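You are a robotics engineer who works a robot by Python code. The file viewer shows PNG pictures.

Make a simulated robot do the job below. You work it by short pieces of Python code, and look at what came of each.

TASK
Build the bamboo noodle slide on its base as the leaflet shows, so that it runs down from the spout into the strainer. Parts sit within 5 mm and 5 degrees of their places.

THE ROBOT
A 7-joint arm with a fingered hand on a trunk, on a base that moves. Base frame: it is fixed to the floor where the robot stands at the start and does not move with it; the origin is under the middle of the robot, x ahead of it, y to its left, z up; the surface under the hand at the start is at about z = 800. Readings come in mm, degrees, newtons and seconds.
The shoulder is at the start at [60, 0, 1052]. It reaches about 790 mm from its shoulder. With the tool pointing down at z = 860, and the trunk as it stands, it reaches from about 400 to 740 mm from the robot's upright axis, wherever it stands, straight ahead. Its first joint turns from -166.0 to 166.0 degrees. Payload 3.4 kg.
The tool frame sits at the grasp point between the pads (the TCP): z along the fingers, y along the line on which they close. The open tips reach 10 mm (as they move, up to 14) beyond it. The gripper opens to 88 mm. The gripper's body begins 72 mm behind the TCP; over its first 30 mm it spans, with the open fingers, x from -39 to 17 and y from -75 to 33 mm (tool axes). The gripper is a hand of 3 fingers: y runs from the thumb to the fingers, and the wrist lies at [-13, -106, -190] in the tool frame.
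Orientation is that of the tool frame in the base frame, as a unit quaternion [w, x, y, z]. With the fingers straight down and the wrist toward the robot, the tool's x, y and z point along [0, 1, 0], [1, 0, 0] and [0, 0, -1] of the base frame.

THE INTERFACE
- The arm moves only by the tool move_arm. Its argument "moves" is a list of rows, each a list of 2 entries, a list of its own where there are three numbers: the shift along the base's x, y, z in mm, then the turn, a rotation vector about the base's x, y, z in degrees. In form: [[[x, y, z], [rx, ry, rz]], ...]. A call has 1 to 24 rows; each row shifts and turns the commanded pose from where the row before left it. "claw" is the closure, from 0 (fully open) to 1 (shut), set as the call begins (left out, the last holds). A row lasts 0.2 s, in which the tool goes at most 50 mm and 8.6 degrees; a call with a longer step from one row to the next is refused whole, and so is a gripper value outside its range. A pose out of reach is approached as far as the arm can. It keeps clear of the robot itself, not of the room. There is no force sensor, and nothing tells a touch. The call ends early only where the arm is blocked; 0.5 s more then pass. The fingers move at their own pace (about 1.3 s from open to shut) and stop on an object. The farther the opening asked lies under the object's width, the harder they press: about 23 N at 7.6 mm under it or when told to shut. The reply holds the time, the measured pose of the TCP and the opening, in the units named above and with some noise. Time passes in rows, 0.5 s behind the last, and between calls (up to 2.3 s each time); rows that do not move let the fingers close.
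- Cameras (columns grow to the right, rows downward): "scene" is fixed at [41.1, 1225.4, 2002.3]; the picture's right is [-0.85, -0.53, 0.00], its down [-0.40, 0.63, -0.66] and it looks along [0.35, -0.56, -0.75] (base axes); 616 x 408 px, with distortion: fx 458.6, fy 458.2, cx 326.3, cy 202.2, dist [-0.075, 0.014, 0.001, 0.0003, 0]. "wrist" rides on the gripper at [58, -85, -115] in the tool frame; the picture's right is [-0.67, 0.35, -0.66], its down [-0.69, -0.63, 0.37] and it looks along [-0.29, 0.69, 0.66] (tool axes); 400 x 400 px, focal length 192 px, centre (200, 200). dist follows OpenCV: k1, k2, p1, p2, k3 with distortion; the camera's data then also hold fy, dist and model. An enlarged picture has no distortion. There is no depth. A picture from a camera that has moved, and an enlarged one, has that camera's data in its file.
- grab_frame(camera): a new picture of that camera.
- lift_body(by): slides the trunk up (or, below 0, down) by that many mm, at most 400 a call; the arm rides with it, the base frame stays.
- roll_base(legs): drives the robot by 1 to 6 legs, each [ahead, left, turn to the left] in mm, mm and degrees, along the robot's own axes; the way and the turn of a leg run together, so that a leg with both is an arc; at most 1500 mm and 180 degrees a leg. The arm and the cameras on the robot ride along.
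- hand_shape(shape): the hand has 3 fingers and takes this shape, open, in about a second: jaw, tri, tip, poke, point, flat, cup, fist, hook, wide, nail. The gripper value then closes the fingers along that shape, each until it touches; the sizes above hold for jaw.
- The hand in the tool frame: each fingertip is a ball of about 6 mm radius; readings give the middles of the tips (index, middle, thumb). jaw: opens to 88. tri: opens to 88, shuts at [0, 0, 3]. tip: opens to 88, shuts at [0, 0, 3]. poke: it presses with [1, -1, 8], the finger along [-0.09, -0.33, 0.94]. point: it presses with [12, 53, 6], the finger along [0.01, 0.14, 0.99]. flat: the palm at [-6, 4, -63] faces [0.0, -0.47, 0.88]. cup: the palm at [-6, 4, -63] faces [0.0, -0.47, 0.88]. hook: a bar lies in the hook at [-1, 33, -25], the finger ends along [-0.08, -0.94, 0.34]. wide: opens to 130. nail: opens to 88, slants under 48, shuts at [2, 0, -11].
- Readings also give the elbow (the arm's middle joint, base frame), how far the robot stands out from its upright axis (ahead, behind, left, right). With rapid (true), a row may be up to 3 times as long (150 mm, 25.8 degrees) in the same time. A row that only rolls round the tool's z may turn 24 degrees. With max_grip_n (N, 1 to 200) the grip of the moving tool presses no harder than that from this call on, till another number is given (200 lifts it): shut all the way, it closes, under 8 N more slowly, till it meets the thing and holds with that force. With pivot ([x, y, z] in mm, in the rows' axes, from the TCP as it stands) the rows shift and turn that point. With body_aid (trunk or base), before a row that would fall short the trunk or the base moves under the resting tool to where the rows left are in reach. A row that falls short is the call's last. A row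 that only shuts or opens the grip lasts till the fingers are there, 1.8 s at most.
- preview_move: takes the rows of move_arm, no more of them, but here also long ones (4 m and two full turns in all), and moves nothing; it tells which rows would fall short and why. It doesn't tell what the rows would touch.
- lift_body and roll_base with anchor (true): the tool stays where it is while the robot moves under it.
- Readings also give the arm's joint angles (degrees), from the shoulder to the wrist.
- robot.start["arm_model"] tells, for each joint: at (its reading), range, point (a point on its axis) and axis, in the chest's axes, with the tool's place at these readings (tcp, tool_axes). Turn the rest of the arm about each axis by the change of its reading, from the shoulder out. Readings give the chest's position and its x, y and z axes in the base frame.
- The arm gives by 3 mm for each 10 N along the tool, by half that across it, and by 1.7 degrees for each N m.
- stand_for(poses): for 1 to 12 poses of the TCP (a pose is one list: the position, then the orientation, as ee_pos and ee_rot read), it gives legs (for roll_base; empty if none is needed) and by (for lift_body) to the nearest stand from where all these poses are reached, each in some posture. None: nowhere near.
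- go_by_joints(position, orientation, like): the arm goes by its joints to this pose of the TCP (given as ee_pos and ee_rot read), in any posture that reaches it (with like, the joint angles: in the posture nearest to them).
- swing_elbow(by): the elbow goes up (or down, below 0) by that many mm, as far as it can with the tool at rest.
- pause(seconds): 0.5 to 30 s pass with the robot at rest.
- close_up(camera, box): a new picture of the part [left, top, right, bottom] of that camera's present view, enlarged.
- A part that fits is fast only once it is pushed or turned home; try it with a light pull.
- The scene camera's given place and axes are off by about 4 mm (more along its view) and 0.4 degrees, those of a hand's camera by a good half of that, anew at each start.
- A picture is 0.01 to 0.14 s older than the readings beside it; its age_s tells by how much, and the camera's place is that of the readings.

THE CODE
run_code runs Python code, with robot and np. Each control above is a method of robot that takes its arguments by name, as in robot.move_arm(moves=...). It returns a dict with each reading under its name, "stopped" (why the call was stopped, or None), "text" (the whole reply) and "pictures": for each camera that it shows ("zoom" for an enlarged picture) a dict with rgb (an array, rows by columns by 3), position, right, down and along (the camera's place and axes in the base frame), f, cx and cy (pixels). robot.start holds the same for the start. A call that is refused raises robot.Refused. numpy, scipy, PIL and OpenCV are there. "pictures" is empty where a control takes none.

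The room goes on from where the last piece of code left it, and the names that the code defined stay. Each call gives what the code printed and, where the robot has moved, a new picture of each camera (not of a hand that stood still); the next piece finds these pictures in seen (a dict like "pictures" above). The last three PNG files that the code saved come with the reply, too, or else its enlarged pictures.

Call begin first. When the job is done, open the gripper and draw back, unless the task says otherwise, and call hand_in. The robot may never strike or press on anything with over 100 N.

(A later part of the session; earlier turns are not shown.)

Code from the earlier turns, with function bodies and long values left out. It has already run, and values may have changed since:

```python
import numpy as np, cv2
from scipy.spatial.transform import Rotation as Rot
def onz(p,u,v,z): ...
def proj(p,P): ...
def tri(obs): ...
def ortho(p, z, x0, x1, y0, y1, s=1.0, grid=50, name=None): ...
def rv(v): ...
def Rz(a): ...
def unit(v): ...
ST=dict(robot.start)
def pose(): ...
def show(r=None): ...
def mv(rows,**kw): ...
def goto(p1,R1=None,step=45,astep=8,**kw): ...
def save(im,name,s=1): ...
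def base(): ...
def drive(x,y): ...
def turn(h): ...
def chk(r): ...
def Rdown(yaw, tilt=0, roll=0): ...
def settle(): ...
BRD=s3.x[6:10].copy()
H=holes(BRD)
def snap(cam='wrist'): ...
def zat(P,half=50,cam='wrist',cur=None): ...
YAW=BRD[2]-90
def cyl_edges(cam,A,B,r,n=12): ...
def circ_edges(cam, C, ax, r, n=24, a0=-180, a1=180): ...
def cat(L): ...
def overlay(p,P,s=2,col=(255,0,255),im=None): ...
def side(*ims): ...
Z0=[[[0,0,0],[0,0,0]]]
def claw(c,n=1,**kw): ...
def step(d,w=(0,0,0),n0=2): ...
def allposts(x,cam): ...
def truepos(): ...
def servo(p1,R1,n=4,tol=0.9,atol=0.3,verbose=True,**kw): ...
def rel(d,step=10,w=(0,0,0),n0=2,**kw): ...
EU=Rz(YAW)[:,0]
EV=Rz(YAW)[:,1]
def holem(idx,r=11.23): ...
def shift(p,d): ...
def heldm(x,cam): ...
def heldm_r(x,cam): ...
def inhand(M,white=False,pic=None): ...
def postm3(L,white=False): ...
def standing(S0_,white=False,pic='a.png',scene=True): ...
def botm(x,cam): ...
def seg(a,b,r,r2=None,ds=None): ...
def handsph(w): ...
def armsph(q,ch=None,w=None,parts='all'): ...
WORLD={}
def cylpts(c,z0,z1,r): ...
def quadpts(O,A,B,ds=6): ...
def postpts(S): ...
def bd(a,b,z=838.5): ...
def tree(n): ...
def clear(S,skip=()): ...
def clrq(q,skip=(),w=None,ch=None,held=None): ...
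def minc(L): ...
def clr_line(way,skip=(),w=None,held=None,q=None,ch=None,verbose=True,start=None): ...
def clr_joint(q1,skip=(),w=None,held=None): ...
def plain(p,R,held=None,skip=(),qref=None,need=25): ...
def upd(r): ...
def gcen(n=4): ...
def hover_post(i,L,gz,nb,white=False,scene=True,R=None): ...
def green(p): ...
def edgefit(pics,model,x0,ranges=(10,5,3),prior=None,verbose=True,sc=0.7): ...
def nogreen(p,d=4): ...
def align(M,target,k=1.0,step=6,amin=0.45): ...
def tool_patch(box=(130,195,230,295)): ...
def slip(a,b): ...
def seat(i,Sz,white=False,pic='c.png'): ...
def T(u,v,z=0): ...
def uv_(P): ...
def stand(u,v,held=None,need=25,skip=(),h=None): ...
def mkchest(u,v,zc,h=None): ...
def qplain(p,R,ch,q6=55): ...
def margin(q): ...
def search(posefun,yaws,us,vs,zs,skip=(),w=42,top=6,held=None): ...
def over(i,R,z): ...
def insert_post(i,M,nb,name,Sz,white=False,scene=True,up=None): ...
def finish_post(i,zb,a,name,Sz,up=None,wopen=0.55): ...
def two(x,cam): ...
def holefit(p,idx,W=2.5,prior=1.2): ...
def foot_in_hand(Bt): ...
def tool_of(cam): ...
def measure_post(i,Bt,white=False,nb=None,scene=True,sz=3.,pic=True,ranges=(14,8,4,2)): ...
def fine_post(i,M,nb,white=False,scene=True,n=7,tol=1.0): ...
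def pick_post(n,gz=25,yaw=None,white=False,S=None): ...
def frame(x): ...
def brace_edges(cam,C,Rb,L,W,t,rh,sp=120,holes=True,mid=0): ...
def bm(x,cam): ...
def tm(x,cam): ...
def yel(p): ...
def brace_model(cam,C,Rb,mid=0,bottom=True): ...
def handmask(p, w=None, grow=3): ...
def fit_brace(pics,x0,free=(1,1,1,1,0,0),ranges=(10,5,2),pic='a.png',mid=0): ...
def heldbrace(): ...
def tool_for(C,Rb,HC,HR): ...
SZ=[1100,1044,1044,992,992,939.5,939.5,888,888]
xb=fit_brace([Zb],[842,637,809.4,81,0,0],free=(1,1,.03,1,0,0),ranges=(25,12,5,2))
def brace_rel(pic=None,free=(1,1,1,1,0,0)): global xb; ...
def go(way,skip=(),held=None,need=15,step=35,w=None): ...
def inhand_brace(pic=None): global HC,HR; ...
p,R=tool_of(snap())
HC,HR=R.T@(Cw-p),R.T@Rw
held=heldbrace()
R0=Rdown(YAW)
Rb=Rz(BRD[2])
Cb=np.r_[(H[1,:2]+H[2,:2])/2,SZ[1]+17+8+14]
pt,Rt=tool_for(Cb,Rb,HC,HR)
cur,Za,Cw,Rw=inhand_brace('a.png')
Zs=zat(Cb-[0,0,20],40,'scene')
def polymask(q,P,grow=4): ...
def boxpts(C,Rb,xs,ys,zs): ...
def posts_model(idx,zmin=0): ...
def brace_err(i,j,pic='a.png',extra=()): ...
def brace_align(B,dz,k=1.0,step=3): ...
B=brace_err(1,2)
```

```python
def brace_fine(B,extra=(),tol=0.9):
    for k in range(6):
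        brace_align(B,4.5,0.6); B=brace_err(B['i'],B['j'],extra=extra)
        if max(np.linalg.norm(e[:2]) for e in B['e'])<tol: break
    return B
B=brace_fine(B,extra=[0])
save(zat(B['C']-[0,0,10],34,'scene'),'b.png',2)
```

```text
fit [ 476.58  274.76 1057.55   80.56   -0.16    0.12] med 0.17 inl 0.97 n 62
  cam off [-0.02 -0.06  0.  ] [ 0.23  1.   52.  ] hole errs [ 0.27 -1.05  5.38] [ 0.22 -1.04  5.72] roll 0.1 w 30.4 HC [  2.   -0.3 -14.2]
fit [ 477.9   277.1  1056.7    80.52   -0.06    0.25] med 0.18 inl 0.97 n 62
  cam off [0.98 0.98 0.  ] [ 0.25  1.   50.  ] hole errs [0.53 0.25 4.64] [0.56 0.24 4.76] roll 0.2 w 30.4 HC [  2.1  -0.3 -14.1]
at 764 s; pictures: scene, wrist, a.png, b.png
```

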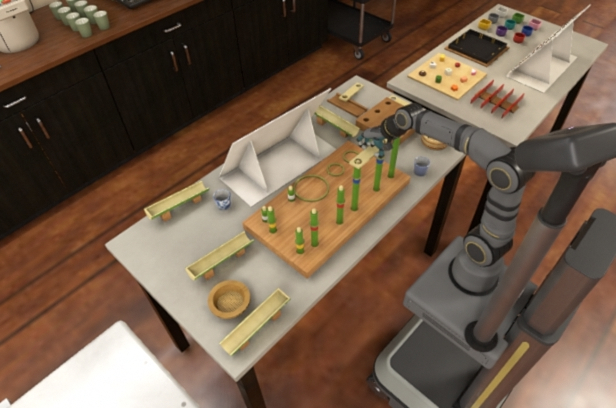

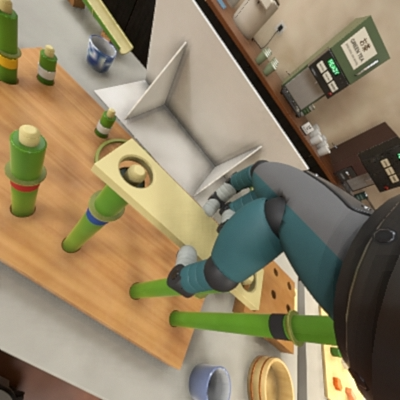

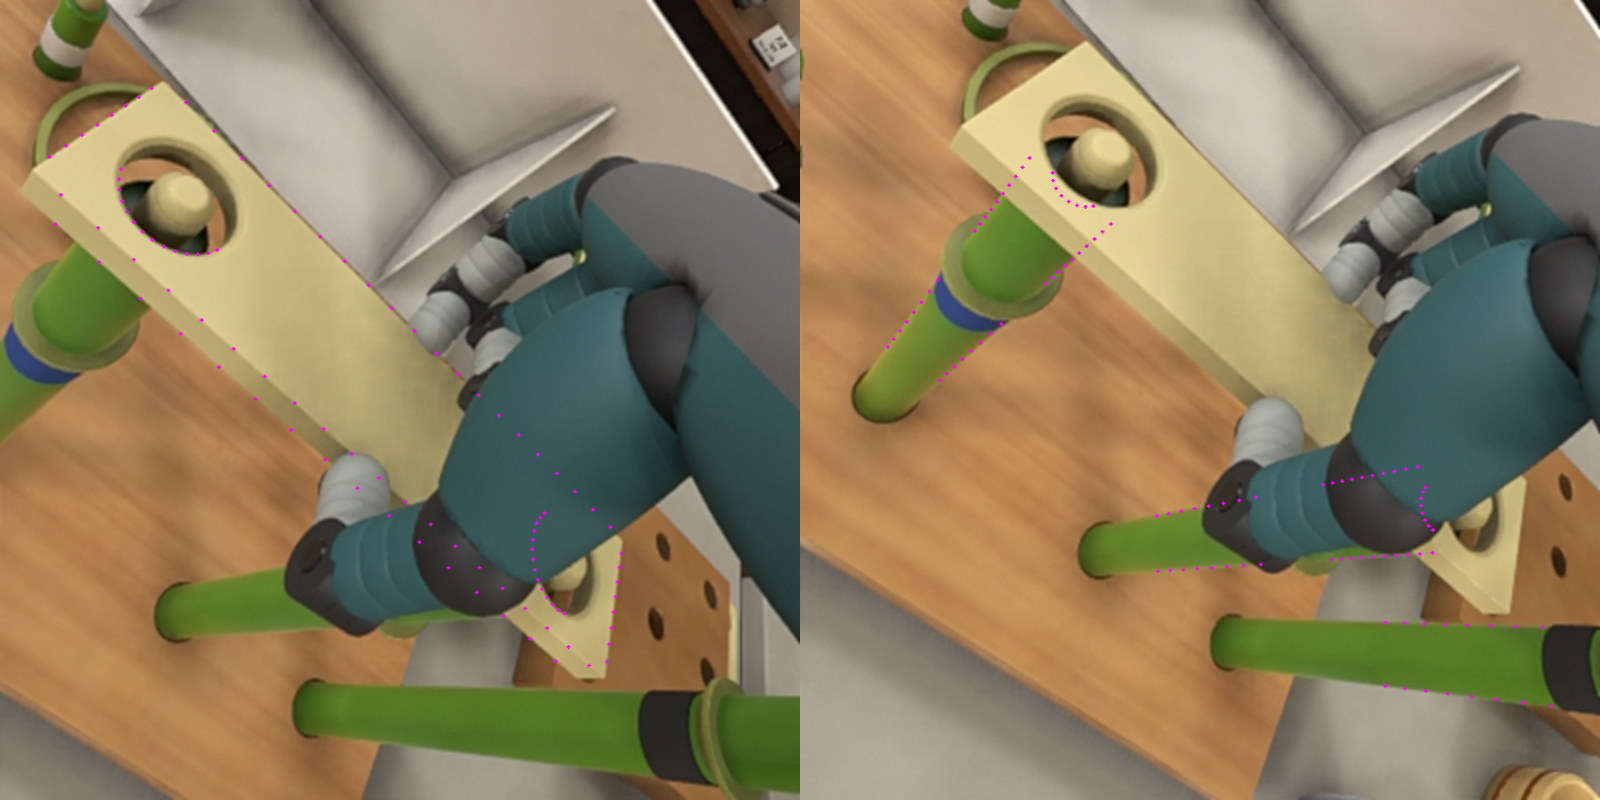

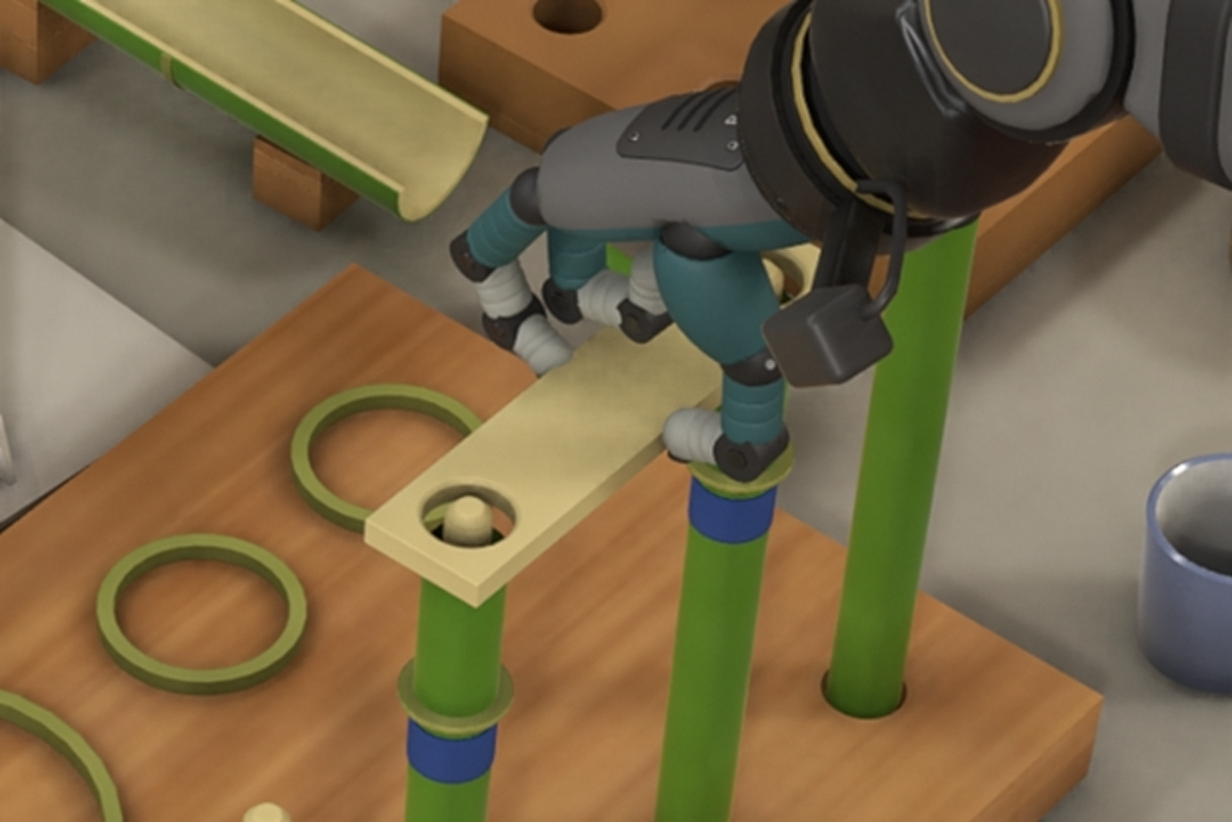

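```python
rel([0,0,-11],1.5); settle(); B=brace_err(1,2,extra=[0])
ok=abs(B['e'][0][2]-B['e'][1][2])<4 and B['e'][0][2]<-3
if ok:
    for k in range(2):
        e=(B['e'][0]+B['e'][1])/2
        rel([-e[0]*.5,-e[1]*.5,-17],2.5); settle(); B=brace_err(1,2,extra=[0])
        if abs(B['e'][0][2]-B['e'][1][2])>4: break
print(clrq(ST['joint angles'],w=50))
save(zat(B['C']-[0,0,0],34,'scene'),'b.png',2)
```

```text
fit [ 475.79  276.47 1045.09   80.25   -0.21    0.19] med 0.04 inl 0.98 n 62
  cam off [-0.64  0.59  0.  ] [ 0.25  0.98 44.  ] hole errs [-0.22  0.07 -7.13] [ 0.35 -0.03 -6.69] roll 0.2 w 30.4 HC [  2.1  -0.1 -13.9]
fit [ 475.39  275.25 1027.93   80.5     0.21    0.45] med 0.25 inl 0.93 n 60
  cam off [-0.18 -0.76 -0.  ] [ 0.24  1.   36.  ] hole errs [ -0.87   0.11 -23.86] [ -0.8    0.09 -24.29] roll 0.5 w 30.4 HC [  2.   -0.5 -14.5]
fit [ 477.18  276.34 1010.76   80.76   -0.39    0.74] med 0.20 inl 0.98 n 57
  cam off [ 0.75  0.58 -0.02] [ 0.22  0.98 50.  ] hole errs [  0.23  -0.1  -41.63] [ -0.24  -0.02 -40.8 ] roll 0.7 w 30.4 HC [  2.   -0.3 -14.1]
{'arm': (117.1, 'black'), 'hand': (30.6, 'blueL')}
at 771 s; pictures: scene, wrist, a.png, b.png
```

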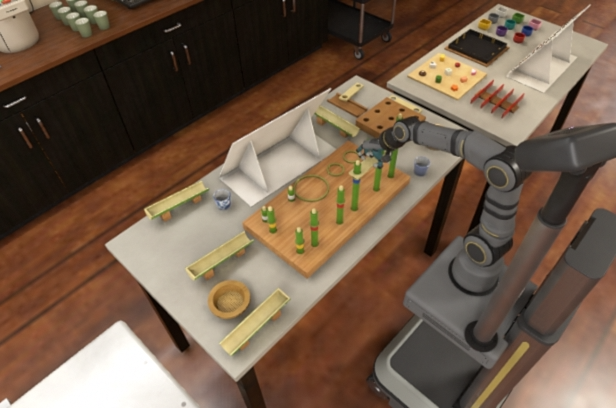

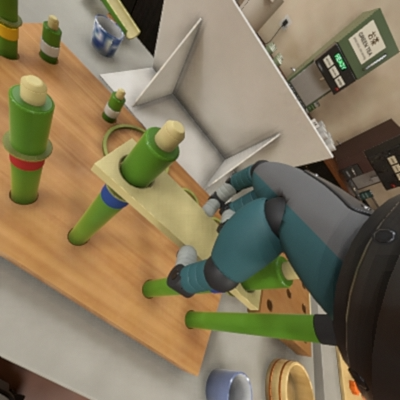

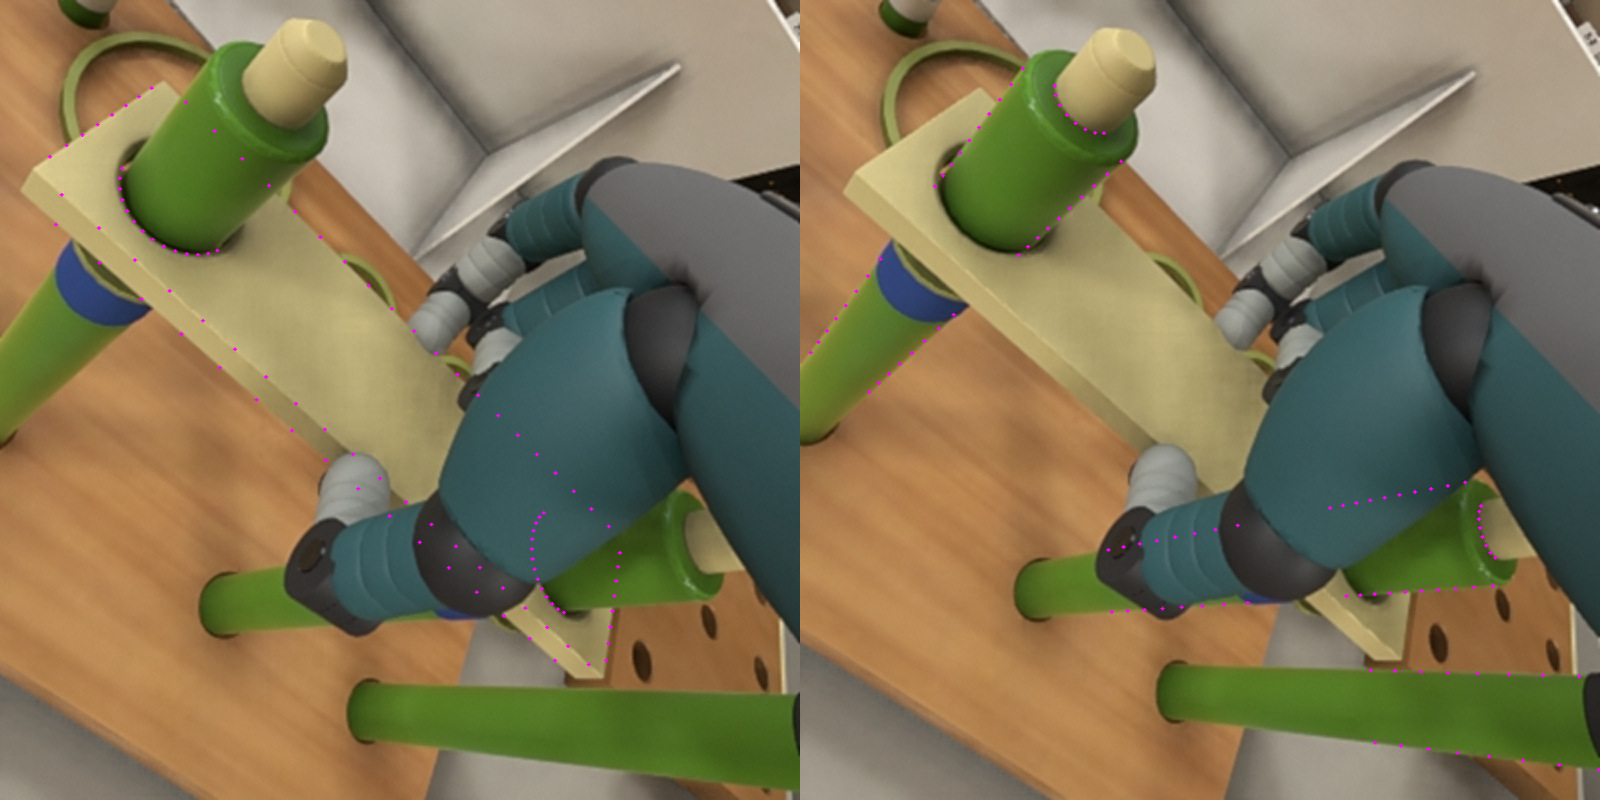

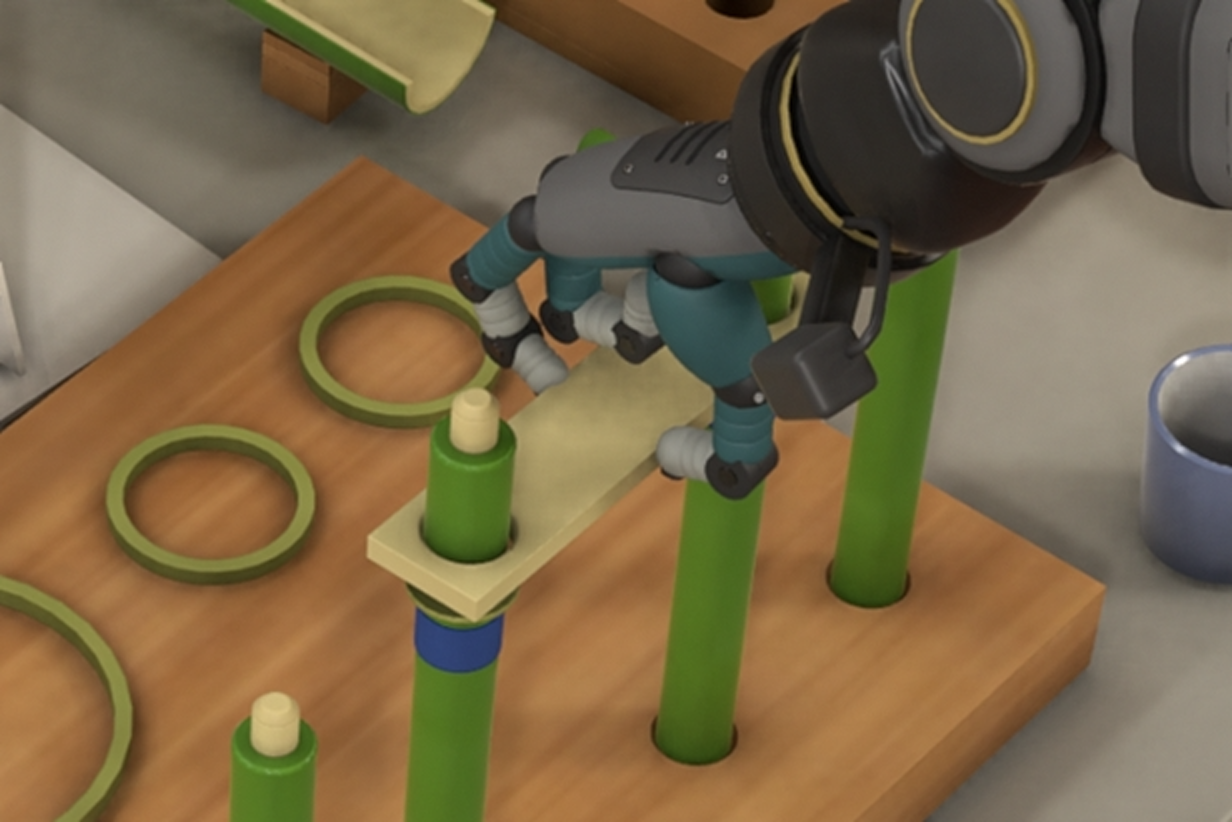

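```python
rel([0,0,-8.5],1.5); settle(); B=brace_err(1,2,extra=[0],pic=None)
claw(0.42,2); settle(); rel([0,0,30],6); rel([0,0,70],15)
def add_brace(n,i,j,z):
    a=unit(np.r_[(H[j]-H[i])[:2],0]); b=np.cross([0,0,1],a); C=np.r_[(H[i,:2]+H[j,:2])/2,z]
    WORLD[n]=np.vstack([quadpts(C-a*79-b*18-[0,0,dz],a*158,b*36,4) for dz in(0,8)])
add_brace('braceB',1,2,1002)
R0=Rdown(YAW); go([(T(30,120,1190),R0)],w=50)
stand(-412,-165)
Zs=zat([476,276,1000],34,'scene'); xx=fit_brace([Zs],[476.3,275.9,1002,BRD[2],0,0],free=(.03,.03,1,.1,.3,.1),pic='b.png',ranges=(5,3,2))
go([(T(120,-380,1050),Rdown(YAW-20)),(T(130,-420,980),Rdown(YAW-30))],w=50); settle()
cur=snap(); save(ortho(cur,809.4,440,740,-420,-180,3,20),'a.png')
```

```text
fit [ 476.49  275.34 1002.68   80.75   -0.44    0.67] med 0.03 inl 0.98 n 57
  cam off [-0.07 -0.39  0.12] [ 0.26  0.98 47.  ] hole errs [  0.35  -0.13 -49.9 ] [ -0.1   -0.05 -48.98] roll 0.7 w 30.4 HC [  2.   -0.3 -14.1]
claw 0.42 w 50.3 [[-0.1, 32.5, -9.0], [-7.1, -2.8, -40.2], [-0.1, -32.4, -10.2]] None
clearance {'arm': (178.8, 'black'), 'hand': (59.3, 'blueL')} ik err 0.0 q [ 10.   9.   0.  64.   7.  70. -11.]
roll {'arm': (216.5, 'black'), 'hand': (65.7, 'black')}
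base [ 20.1  40.7 -11.1] None
base [19.6 41.5 -9.1] None
fit [ 476.22  275.85 1002.05   80.6     0.01    0.05] med 0.25 inl 0.97 n 94
clearance {'arm': (245.1, 'table'), 'hand': (167.5, 'table')} ik err 0.0 q [ 20.  24. -12.  84.   8.  36.  -4.]
at 788 s; pictures: scene, wrist, b.png, a.png
```

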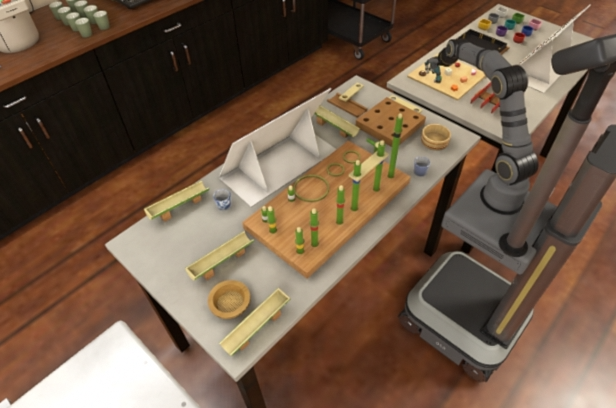

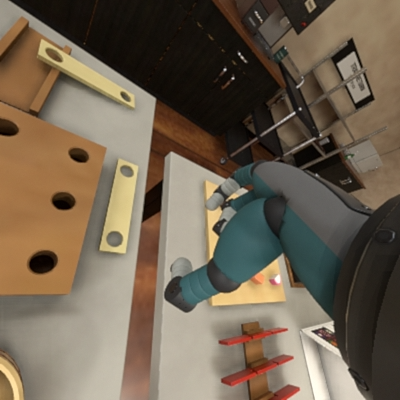

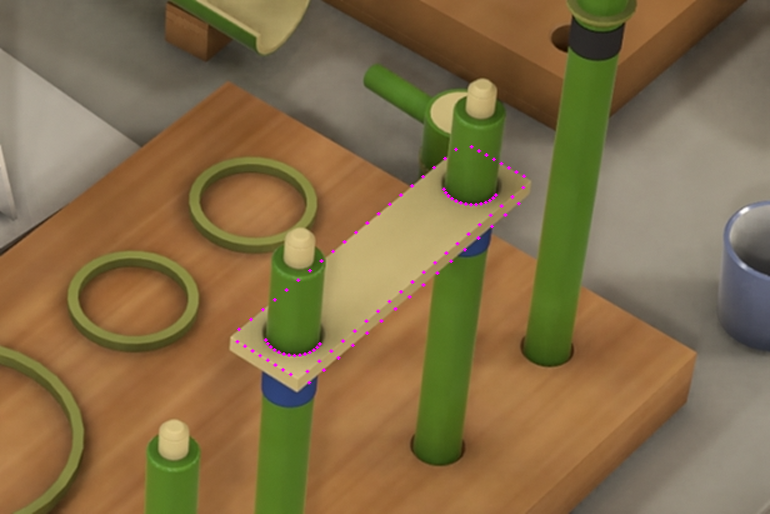

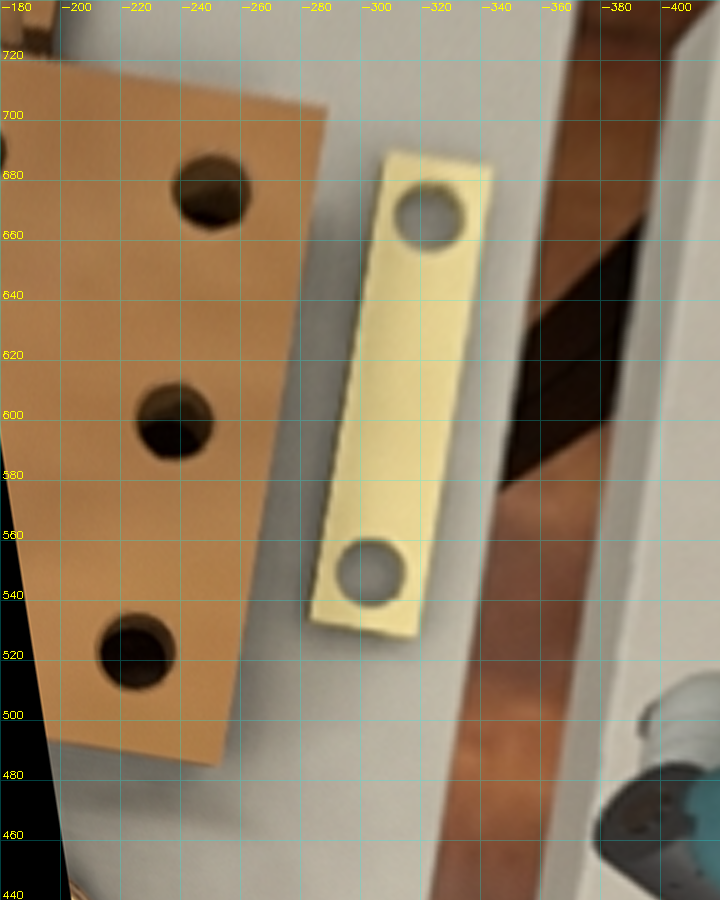

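```python
xb2=fit_brace([zat([608,-313,809],60,cur=cur)],[608.5,-313.2,809.4,-9.5,0,0],free=(1,1,.1,1,0,0),pic=None)
rk=[onz(cur,*proj(cur,[a,b,809.4]),838) for a,b in((705,-289),(485,-253))]; print([uv_(k) for k in rk],uv_(xb2[:2]))
print(uv_(onz(cur,*proj(cur,[600,-350.5,809.4]),801.5)))
r0=uv_(rk[1]); r1=uv_(rk[0])
WORLD['rack']=np.vstack([quadpts(T(r0[0],r0[1],z_),EU*(r1[0]-r0[0]),EV*225,6) for z_ in(838,)]+[quadpts(T(r0[0],r0[1],802),EU*(r1[0]-r0[0]),[0,0,36.],4),quadpts(T(r1[0],r0[1],802),EV*225,[0,0,36.],4),quadpts(T(r0[0],r0[1],802),EV*225,[0,0,36.],4)])
R0=Rdown(YAW); go([(T(60,-300,1100),R0),(T(20,-165,1200),R0)],w=50)
def trip_out():
    b=base(); u,v=uv_(b); P=T(-720,min(v,400)); chk(drive(P[0],P[1]))
    chk(drive(-330,-250)); chk(drive(-580,-1950)); chk(drive(100,-2120)); chk(turn(-99)); chk(turn(170.5)); chk(drive(1000,-2100)); chk(drive(1180,-1250)); chk(drive(1430,-450))
def trip_back():
    b=base(); u,v=uv_(b); P=T(1050,v); chk(drive(P[0],P[1])); chk(drive(1430,-450))
    chk(drive(1180,-1250)); chk(drive(1000,-2100)); chk(drive(100,-2120)); chk(turn(-90)); chk(turn(-9.5)); chk(drive(-580,-1950)); chk(drive(-330,-250))
trip_out(); show()
```

```text
fit [ 608.   -314.48  809.64   -9.39   -0.     -0.  ] med 0.02 inl 1.00 n 100
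[array([ 295.117, -369.929]), array([  94.488, -370.542])] [ 226.98  -415.666]
[ 228.884 -455.951]
clearance {'arm': (244.7, 'table'), 'hand': (143.9, 'rack')} ik err 0.0 q [ 15. -12.   9.  85.   5.  70.  -6.]
base [-282.4   88.6   -9.3] None
base [-331.5 -236.4   -9.3] None
base [ -575.  -1973.7    -9.3] None
base [   85.  -2113.8    -9.2] None
base [   85.4 -2113.5   -99.4] None
base [   83.8 -2114.5   170.4] None
base [ 1006.2 -2102.8   170.3] None
base [ 1180.7 -1263.2   169.8] None
base [1434.9 -444.9  169.1] None
t 830.9 p [1012.1 -361.5 1198.8] z [-0.001  0.004 -1.   ] y [-0.98   0.198  0.002] grip 50.3 q [15.1, -12.0, 9.4, 85.2, 5.2, 69.6, -5.1] stopped None
at 831 s; pictures: scene, wrist, 1334_zoom.png
```

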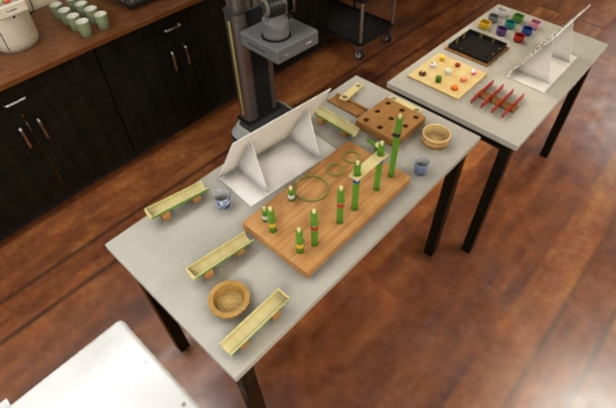

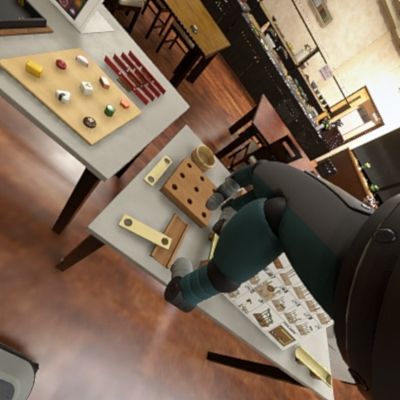

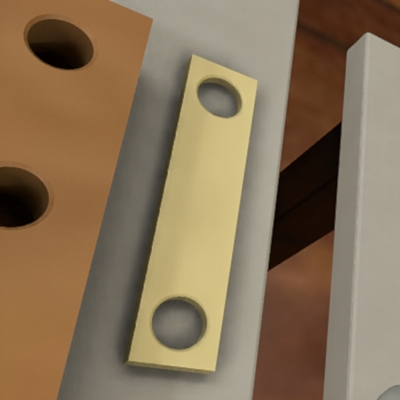

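```python
YF=YAW+180
P=T(950,-350); chk(drive(P[0],P[1])); chk(turn(YF)); print(uv_(base()))
RF=Rdown(YF)
plain(T(500,-350,1000),RF); go([(T(510,-350,950),RF)],w=50); settle()
cur=snap(); Za=zat([860,-275,812],90,cur=cur); save(ortho(cur,815,740,960,-400,-100,3,20),'b.png')
go([(T(500,-380,940),Rdown(YF+25))],w=50); settle(); Zb=zat([860,-275,812],90)
save(side(cv2.resize(Za['rgb'],None,fx=2,fy=2),cv2.resize(Zb['rgb'],None,fx=2,fy=2)),'a.png')
```

```text
base [1332.9 -368.   169.1] None
base [1336.8 -371.9  170.7] None
[ 955.298 -352.416]
joint path {'arm': (349.7, 'table'), 'hand': (187.6, 'table')}
t 834.6 p [ 888.6 -294.9 1000.2] z [ 0.     0.003 -1.   ] y [-0.986  0.165  0.   ] grip 50.3 q [2.9, -10.6, 0.0, 121.3, 3.3, 32.4, -5.2] stopped None
clearance {'arm': (303.2, 'table'), 'hand': (137.6, 'table')} ik err 0.0 q [  2.  -9.  -1. 130.   5.  23.  -7.]
clearance {'arm': (280.5, 'table'), 'hand': (127.5, 'table')} ik err 0.0 q [ -5.  -3. -10. 125.  37.  30. -58.]
at 838 s; pictures: scene, wrist, b.png, a.png
```

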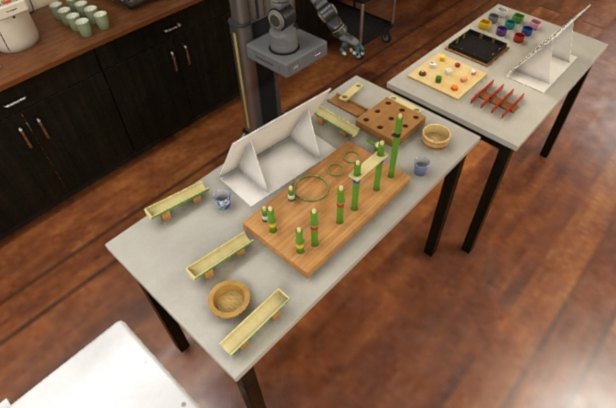

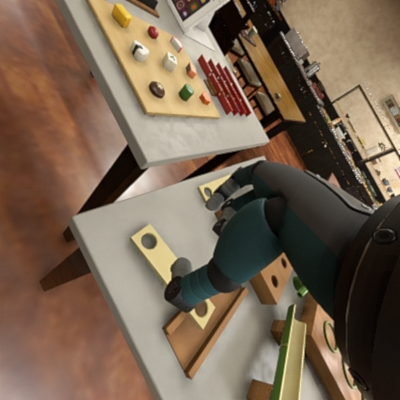

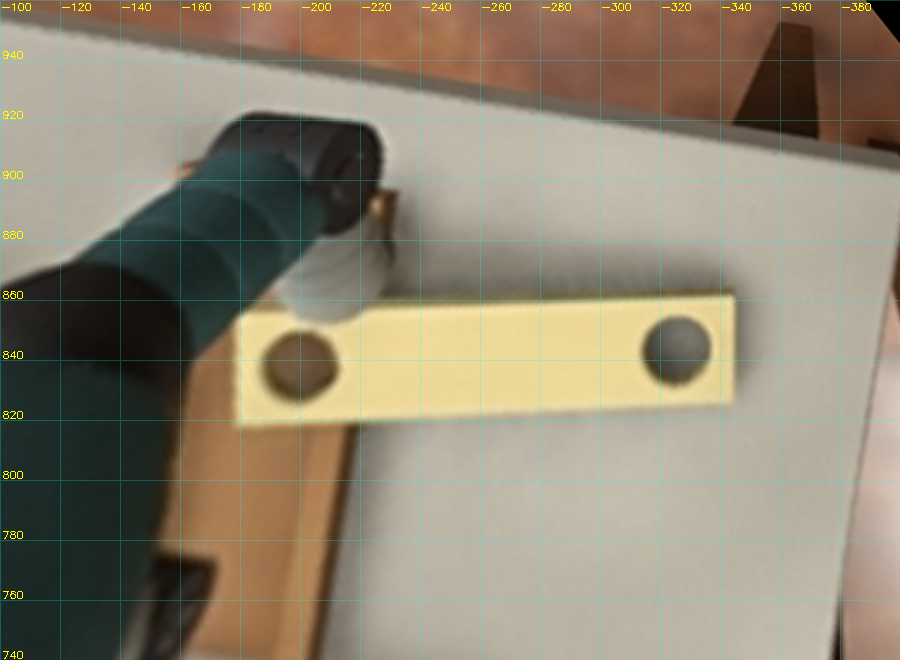

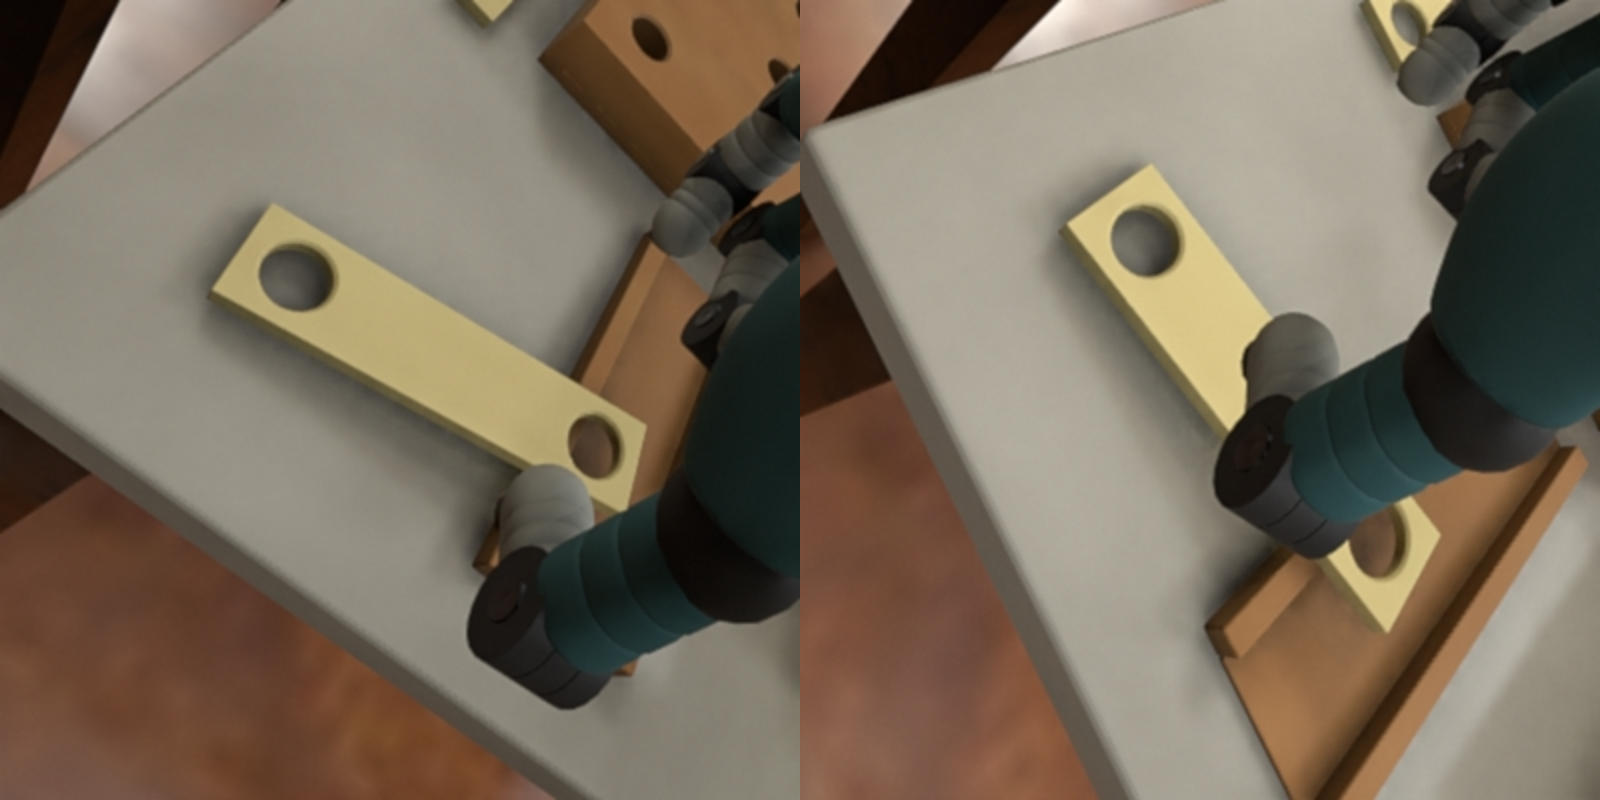

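```python
pa=[handmask(Za,62),handmask(Zb,62)]
cs=[tri([(Za,a[0]/2,a[1]/2),(Zb,(b[0]-800)/2,b[1]/2)])[0] for a,b in zip([(273,205),(213,290),(647,426)],[(1151,165),(1068,225),(1441,535)])]; print(cs)
c=(cs[1]+cs[2])/2; d=cs[2]-cs[0]
xb=fit_brace(pa,np.r_[c,np.degrees(np.arctan2(d[1],d[0])),-np.degrees(np.arcsin(unit(d)[2])),0],free=(1,1,1,1,1,.3),ranges=(8,4,2))
def brace_tool(xb,yaw):
    Cw,Rw=frame(xb); R=Rdown(yaw); s=np.sign(R[:,0]@Rw[:,0]); X=Rw[:,0]*s; Zt=-Rw[:,2]
    return Cw,np.stack([X,np.cross(Zt,X),Zt],1)
Cw,R=brace_tool(xb,YF); print(R.round(3))
claw(0.46)
go([(Cw-R[:,2]*50,R)],w=50); servo(Cw-R[:,2]*8-R[:,0]*1.2+R[:,1]*0.3,R,step=10,tol=1.2); settle()
c=brace_rel('b.png',free=(1,1,1,1,.3,.3))
```

```text
[array([ 816.229, -340.996,  796.021]), array([ 851.689, -341.119,  792.898]), array([ 817.171, -175.667,  812.158])]
fit [ 841.33 -263.91  815.64   88.67   -7.19    1.1 ] med 0.35 inl 0.97 n 149
[[-0.023 -1.    -0.016]
 [-0.992  0.021  0.126]
 [-0.125  0.019 -0.992]]
claw 0.46 w 46.8 [[-0.1, 29.4, -10.6], [-7.1, -2.8, -40.2], [1.3, -30.8, -11.1]] None
clearance {'arm': (202.3, 'table'), 'hand': (52.4, 'table')} ik err 0.0 q [ -9.  13. -14. 123.  40.   7. -52.]
servo err [-0.51 -0.72 -0.07] [0.08 0.03 0.2 ]
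fit [ 842.02 -263.66  816.64   89.17   -6.23   -0.37] med 0.05 inl 1.00 n 62
  in tool [1.24 0.58 6.32] yaw -0.7 pitch 0.8 read z 823.6 w 47.2 [[-0.1, 29.4, -10.6], [1.3, -30.8, -11.1]]
at 844 s; pictures: scene, wrist, a.png, b.png
```

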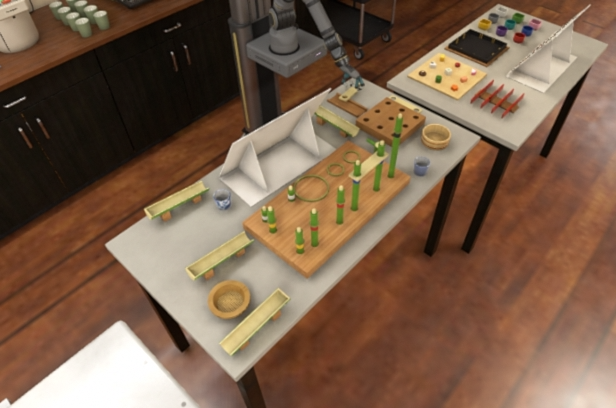

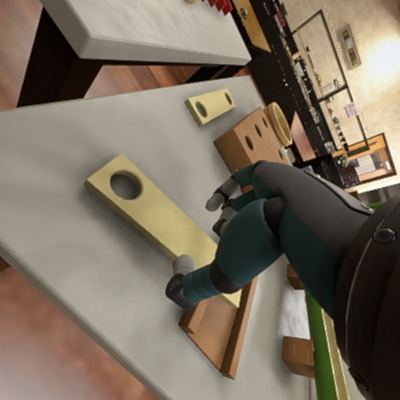

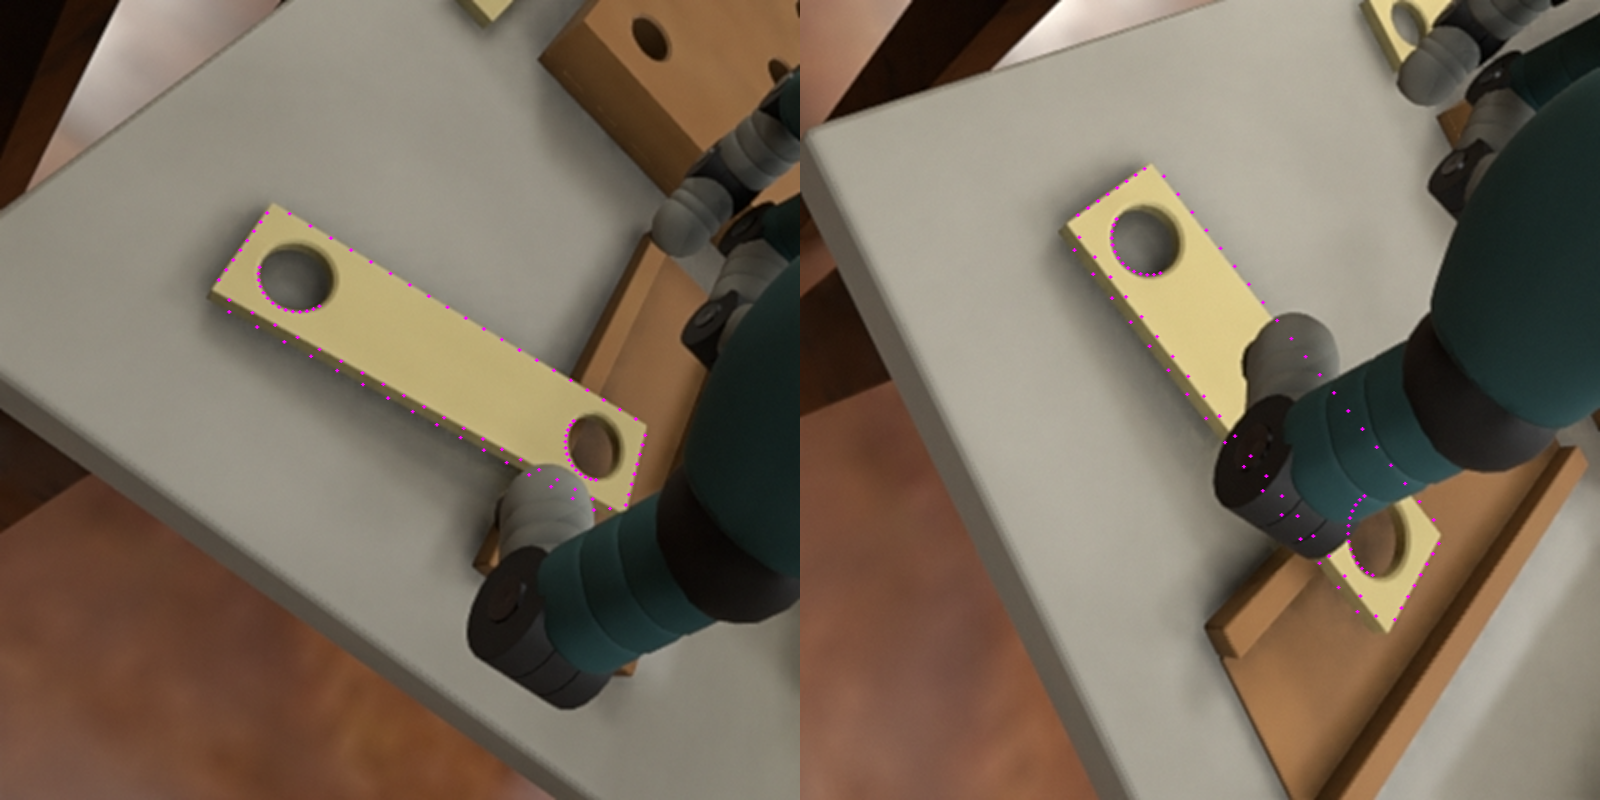

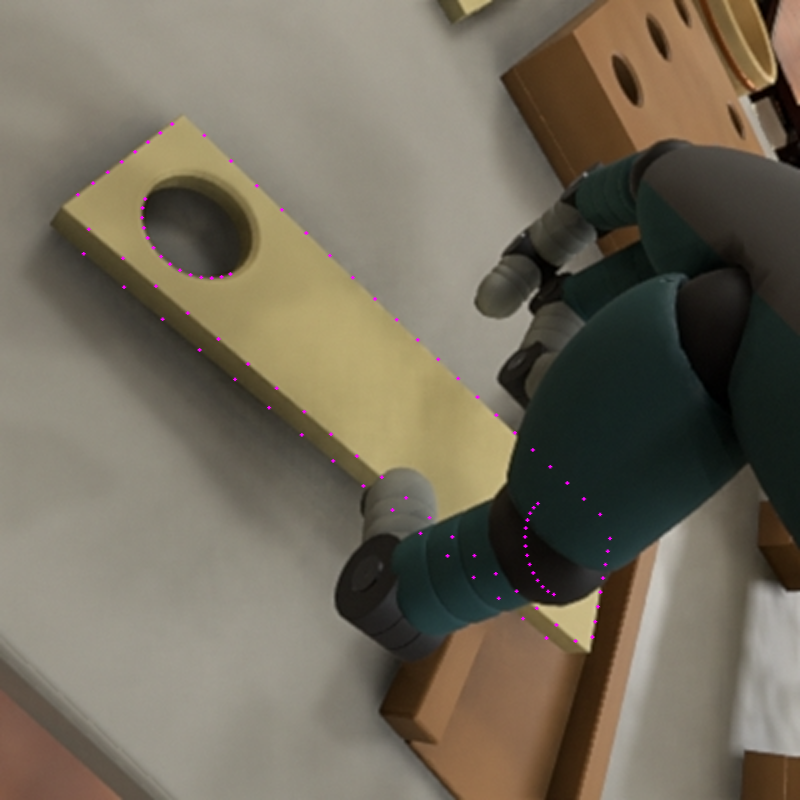

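```python
def pinch_brace(c,zt=-14.8,free=(1,1,1,1,.3,.3)):
    global HC,HR
    for k in range(3):
        p,R=pose(); d=np.array([c[0]-1.3,c[1]+0.3,c[2]-zt])
        if k>0 and abs(d[2])<0.9 and abs(d[1])<1.8 and abs(d[0])<1.5: break
        rel(R@(d*[.8,.8,1]),3); settle(); c=brace_rel(free=free)
    claw(1.0,2,max_grip_n=5); c=brace_rel(free=(1,1,1,1,1,1))
    p,R=tool_of(snap()); Cw,Rw=frame(xb); HC,HR=R.T@(Cw-p),R.T@Rw
    rel([0,0,12],3); settle(); inhand_brace('a.png'); print(HC,ST['grip_width']); assert 27<ST['grip_width']<34 and HC[2]<-12.5
pinch_brace(c); show()
rel([0,0,25],8); held=heldbrace()
go([(pose()[0]+[0,0,40],RF)],held=held,step=15,w=50); settle(); inhand_brace('a.png'); print(HC); show()
```

```text
fit [ 841.33 -264.45  817.1    89.23   -6.01   -0.27] med 0.05 inl 1.00 n 60
  in tool [  0.84   0.09 -15.02] yaw -0.7 pitch 1.0 read z 803.5 w 47.2 [[-0.1, 29.4, -10.6], [1.3, -30.8, -11.1]]
claw 1.0 w 31.1 [[1.1, 20.5, -11.0], [-7.6, -2.8, -45.4], [0.9, -22.9, -12.1]] None
fit [ 841.18 -265.19  817.18   88.76   -6.02   -0.78] med 0.03 inl 1.00 n 61
  in tool [  1.54   0.23 -15.29] yaw -0.3 pitch 1.0 read z 803.4 w 31.1 [[1.1, 20.5, -11.0], [0.9, -22.9, -12.1]]
fit [ 841.62 -265.06  828.78   87.93   -6.07   -1.1 ] med 0.03 inl 1.00 n 62
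[  1.268   0.374 -15.203] 30.9
t 849.9 p [ 840.4 -260.7  814.3] z [-0.015  0.124 -0.992] y [-1.     0.024  0.019] grip 30.9 q [25.8, 23.1, 21.8, 122.8, 50.4, -4.7, -70.4] stopped None
clearance {'arm': (196.3, 'table'), 'hand': (47.0, 'table'), 'held': (58.4, 'table')} ik err 0.0 q [-11.  13. -19. 120.  37.  13. -40.]
fit [ 842.27 -263.2   895.41   80.24    0.74   -2.4 ] med 0.20 inl 1.00 n 62
[  1.277   0.701 -14.703]
t 853.0 p [ 841.4 -260.8  880.2] z [ 0.001 -0.002 -1.   ] y [-0.986  0.168 -0.002] grip 30.9 q [-15.9, 13.3, -24.2, 120.0, 39.9, 13.9, -41.9] stopped None
at 853 s; pictures: scene, wrist, a.png
```

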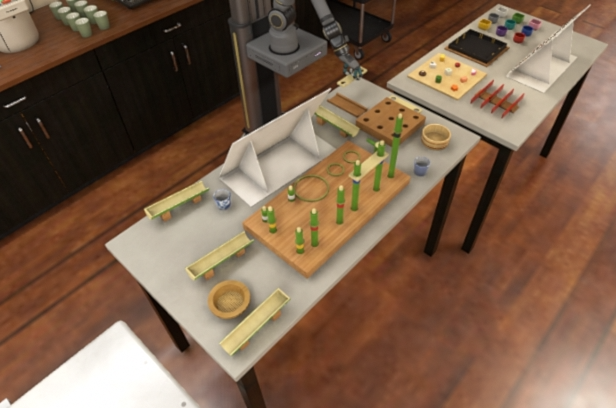

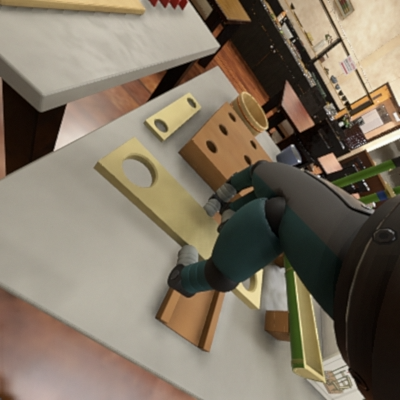

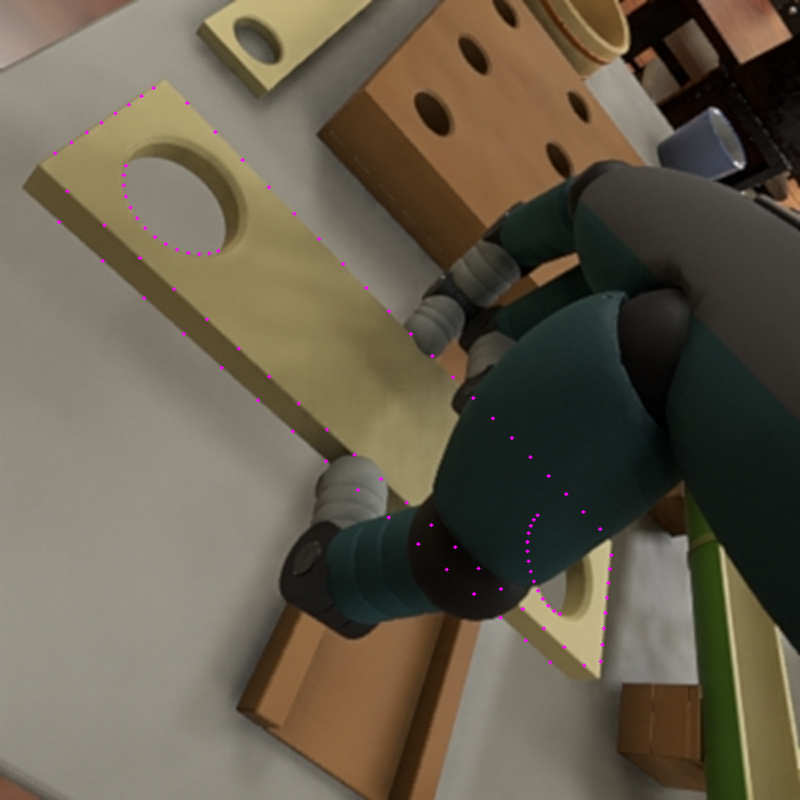

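```python
go([(pose()[0]+[0,0,50],RF)],held=held,step=15,w=50)
stand(815,-340,held,h=YF); print(uv_(base()),ST['grip_width'])
def lay_brace(Ct,Rb):
    inhand_brace(); pt,Rt=tool_for(Ct+[0,0,12],Rb,HC,HR)
    go([(pt+[0,0,45],Rt)],held=heldbrace(),step=15,w=50); goto(pt,Rt,step=8); settle()
    cur,Za,Cw,Rw=inhand_brace(); print(Cw-Ct,Rw[2].round(3))
    w=np.degrees(np.cross(Rw[:,2],[0,0,1]))*0.8
    rel([0,0,Ct[2]-Cw[2]+0.3],2,w); settle(); cur,Za,Cw,Rw=inhand_brace(); print(Cw-Ct,HC)
    claw(0.45,2); rel([0,0,20],5); rel([0,0,40],15); settle()
lay_brace(T(135,-265,846.2),Rz(BRD[2]))
cur=snap(); x3=fit_brace([handmask(zat(T(135,-265,846),100,cur=cur),62)],np.r_[T(135,-265,846.2),BRD[2],0,0],free=(1,1,1,1,0,0)); show()
```

```text
clearance {'arm': (235.7, 'table'), 'hand': (84.3, 'table'), 'held': (97.5, 'table')} ik err 0.0 q [-24.   7. -32. 117.  22.  21. -25.]
roll {'arm': (237.8, 'table'), 'hand': (81.7, 'rack'), 'held': (94.8, 'rack')}
base [1199.3 -333.4  170.3] None
[ 813.338 -337.06 ] 30.9
fit [ 704.64 -227.    944.78   81.16    1.17   -2.89] med 0.14 inl 1.00 n 62
clearance {'arm': (183.5, 'rack'), 'hand': (38.8, 'rack'), 'held': (55.2, 'rack')} ik err 0.0 q [ -5.  47. -24.  68.  40.  31. -34.]
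fit [ 542.92 -151.68  859.32   80.53    0.05    0.53] med 0.06 inl 1.00 n 61
[ 0.861 -0.948 13.124] [-0.001  0.009  1.   ]
fit [ 544.46 -151.08  847.01   80.73   -0.21   -0.51] med 0.21 inl 1.00 n 61
[ 2.407 -0.35   0.809] [  1.091   0.292 -15.499]
claw 0.45 w 49.2 [[-0.2, 30.7, -9.2], [-6.7, -3.2, -39.3], [-0.1, -33.5, -10.2]] None
fit [ 542.48 -151.42  846.44   80.75   -0.      0.  ] med 0.21 inl 0.98 n 63
t 869.4 p [ 540.7 -148.3  892.3] z [-0.039  0.03  -0.999] y [-0.985  0.167  0.043] grip 48.3 q [-5.4, 48.2, -25.3, 66.6, 40.6, 32.7, -33.4] stopped None
at 869 s; pictures: scene, wrist, a.png
```

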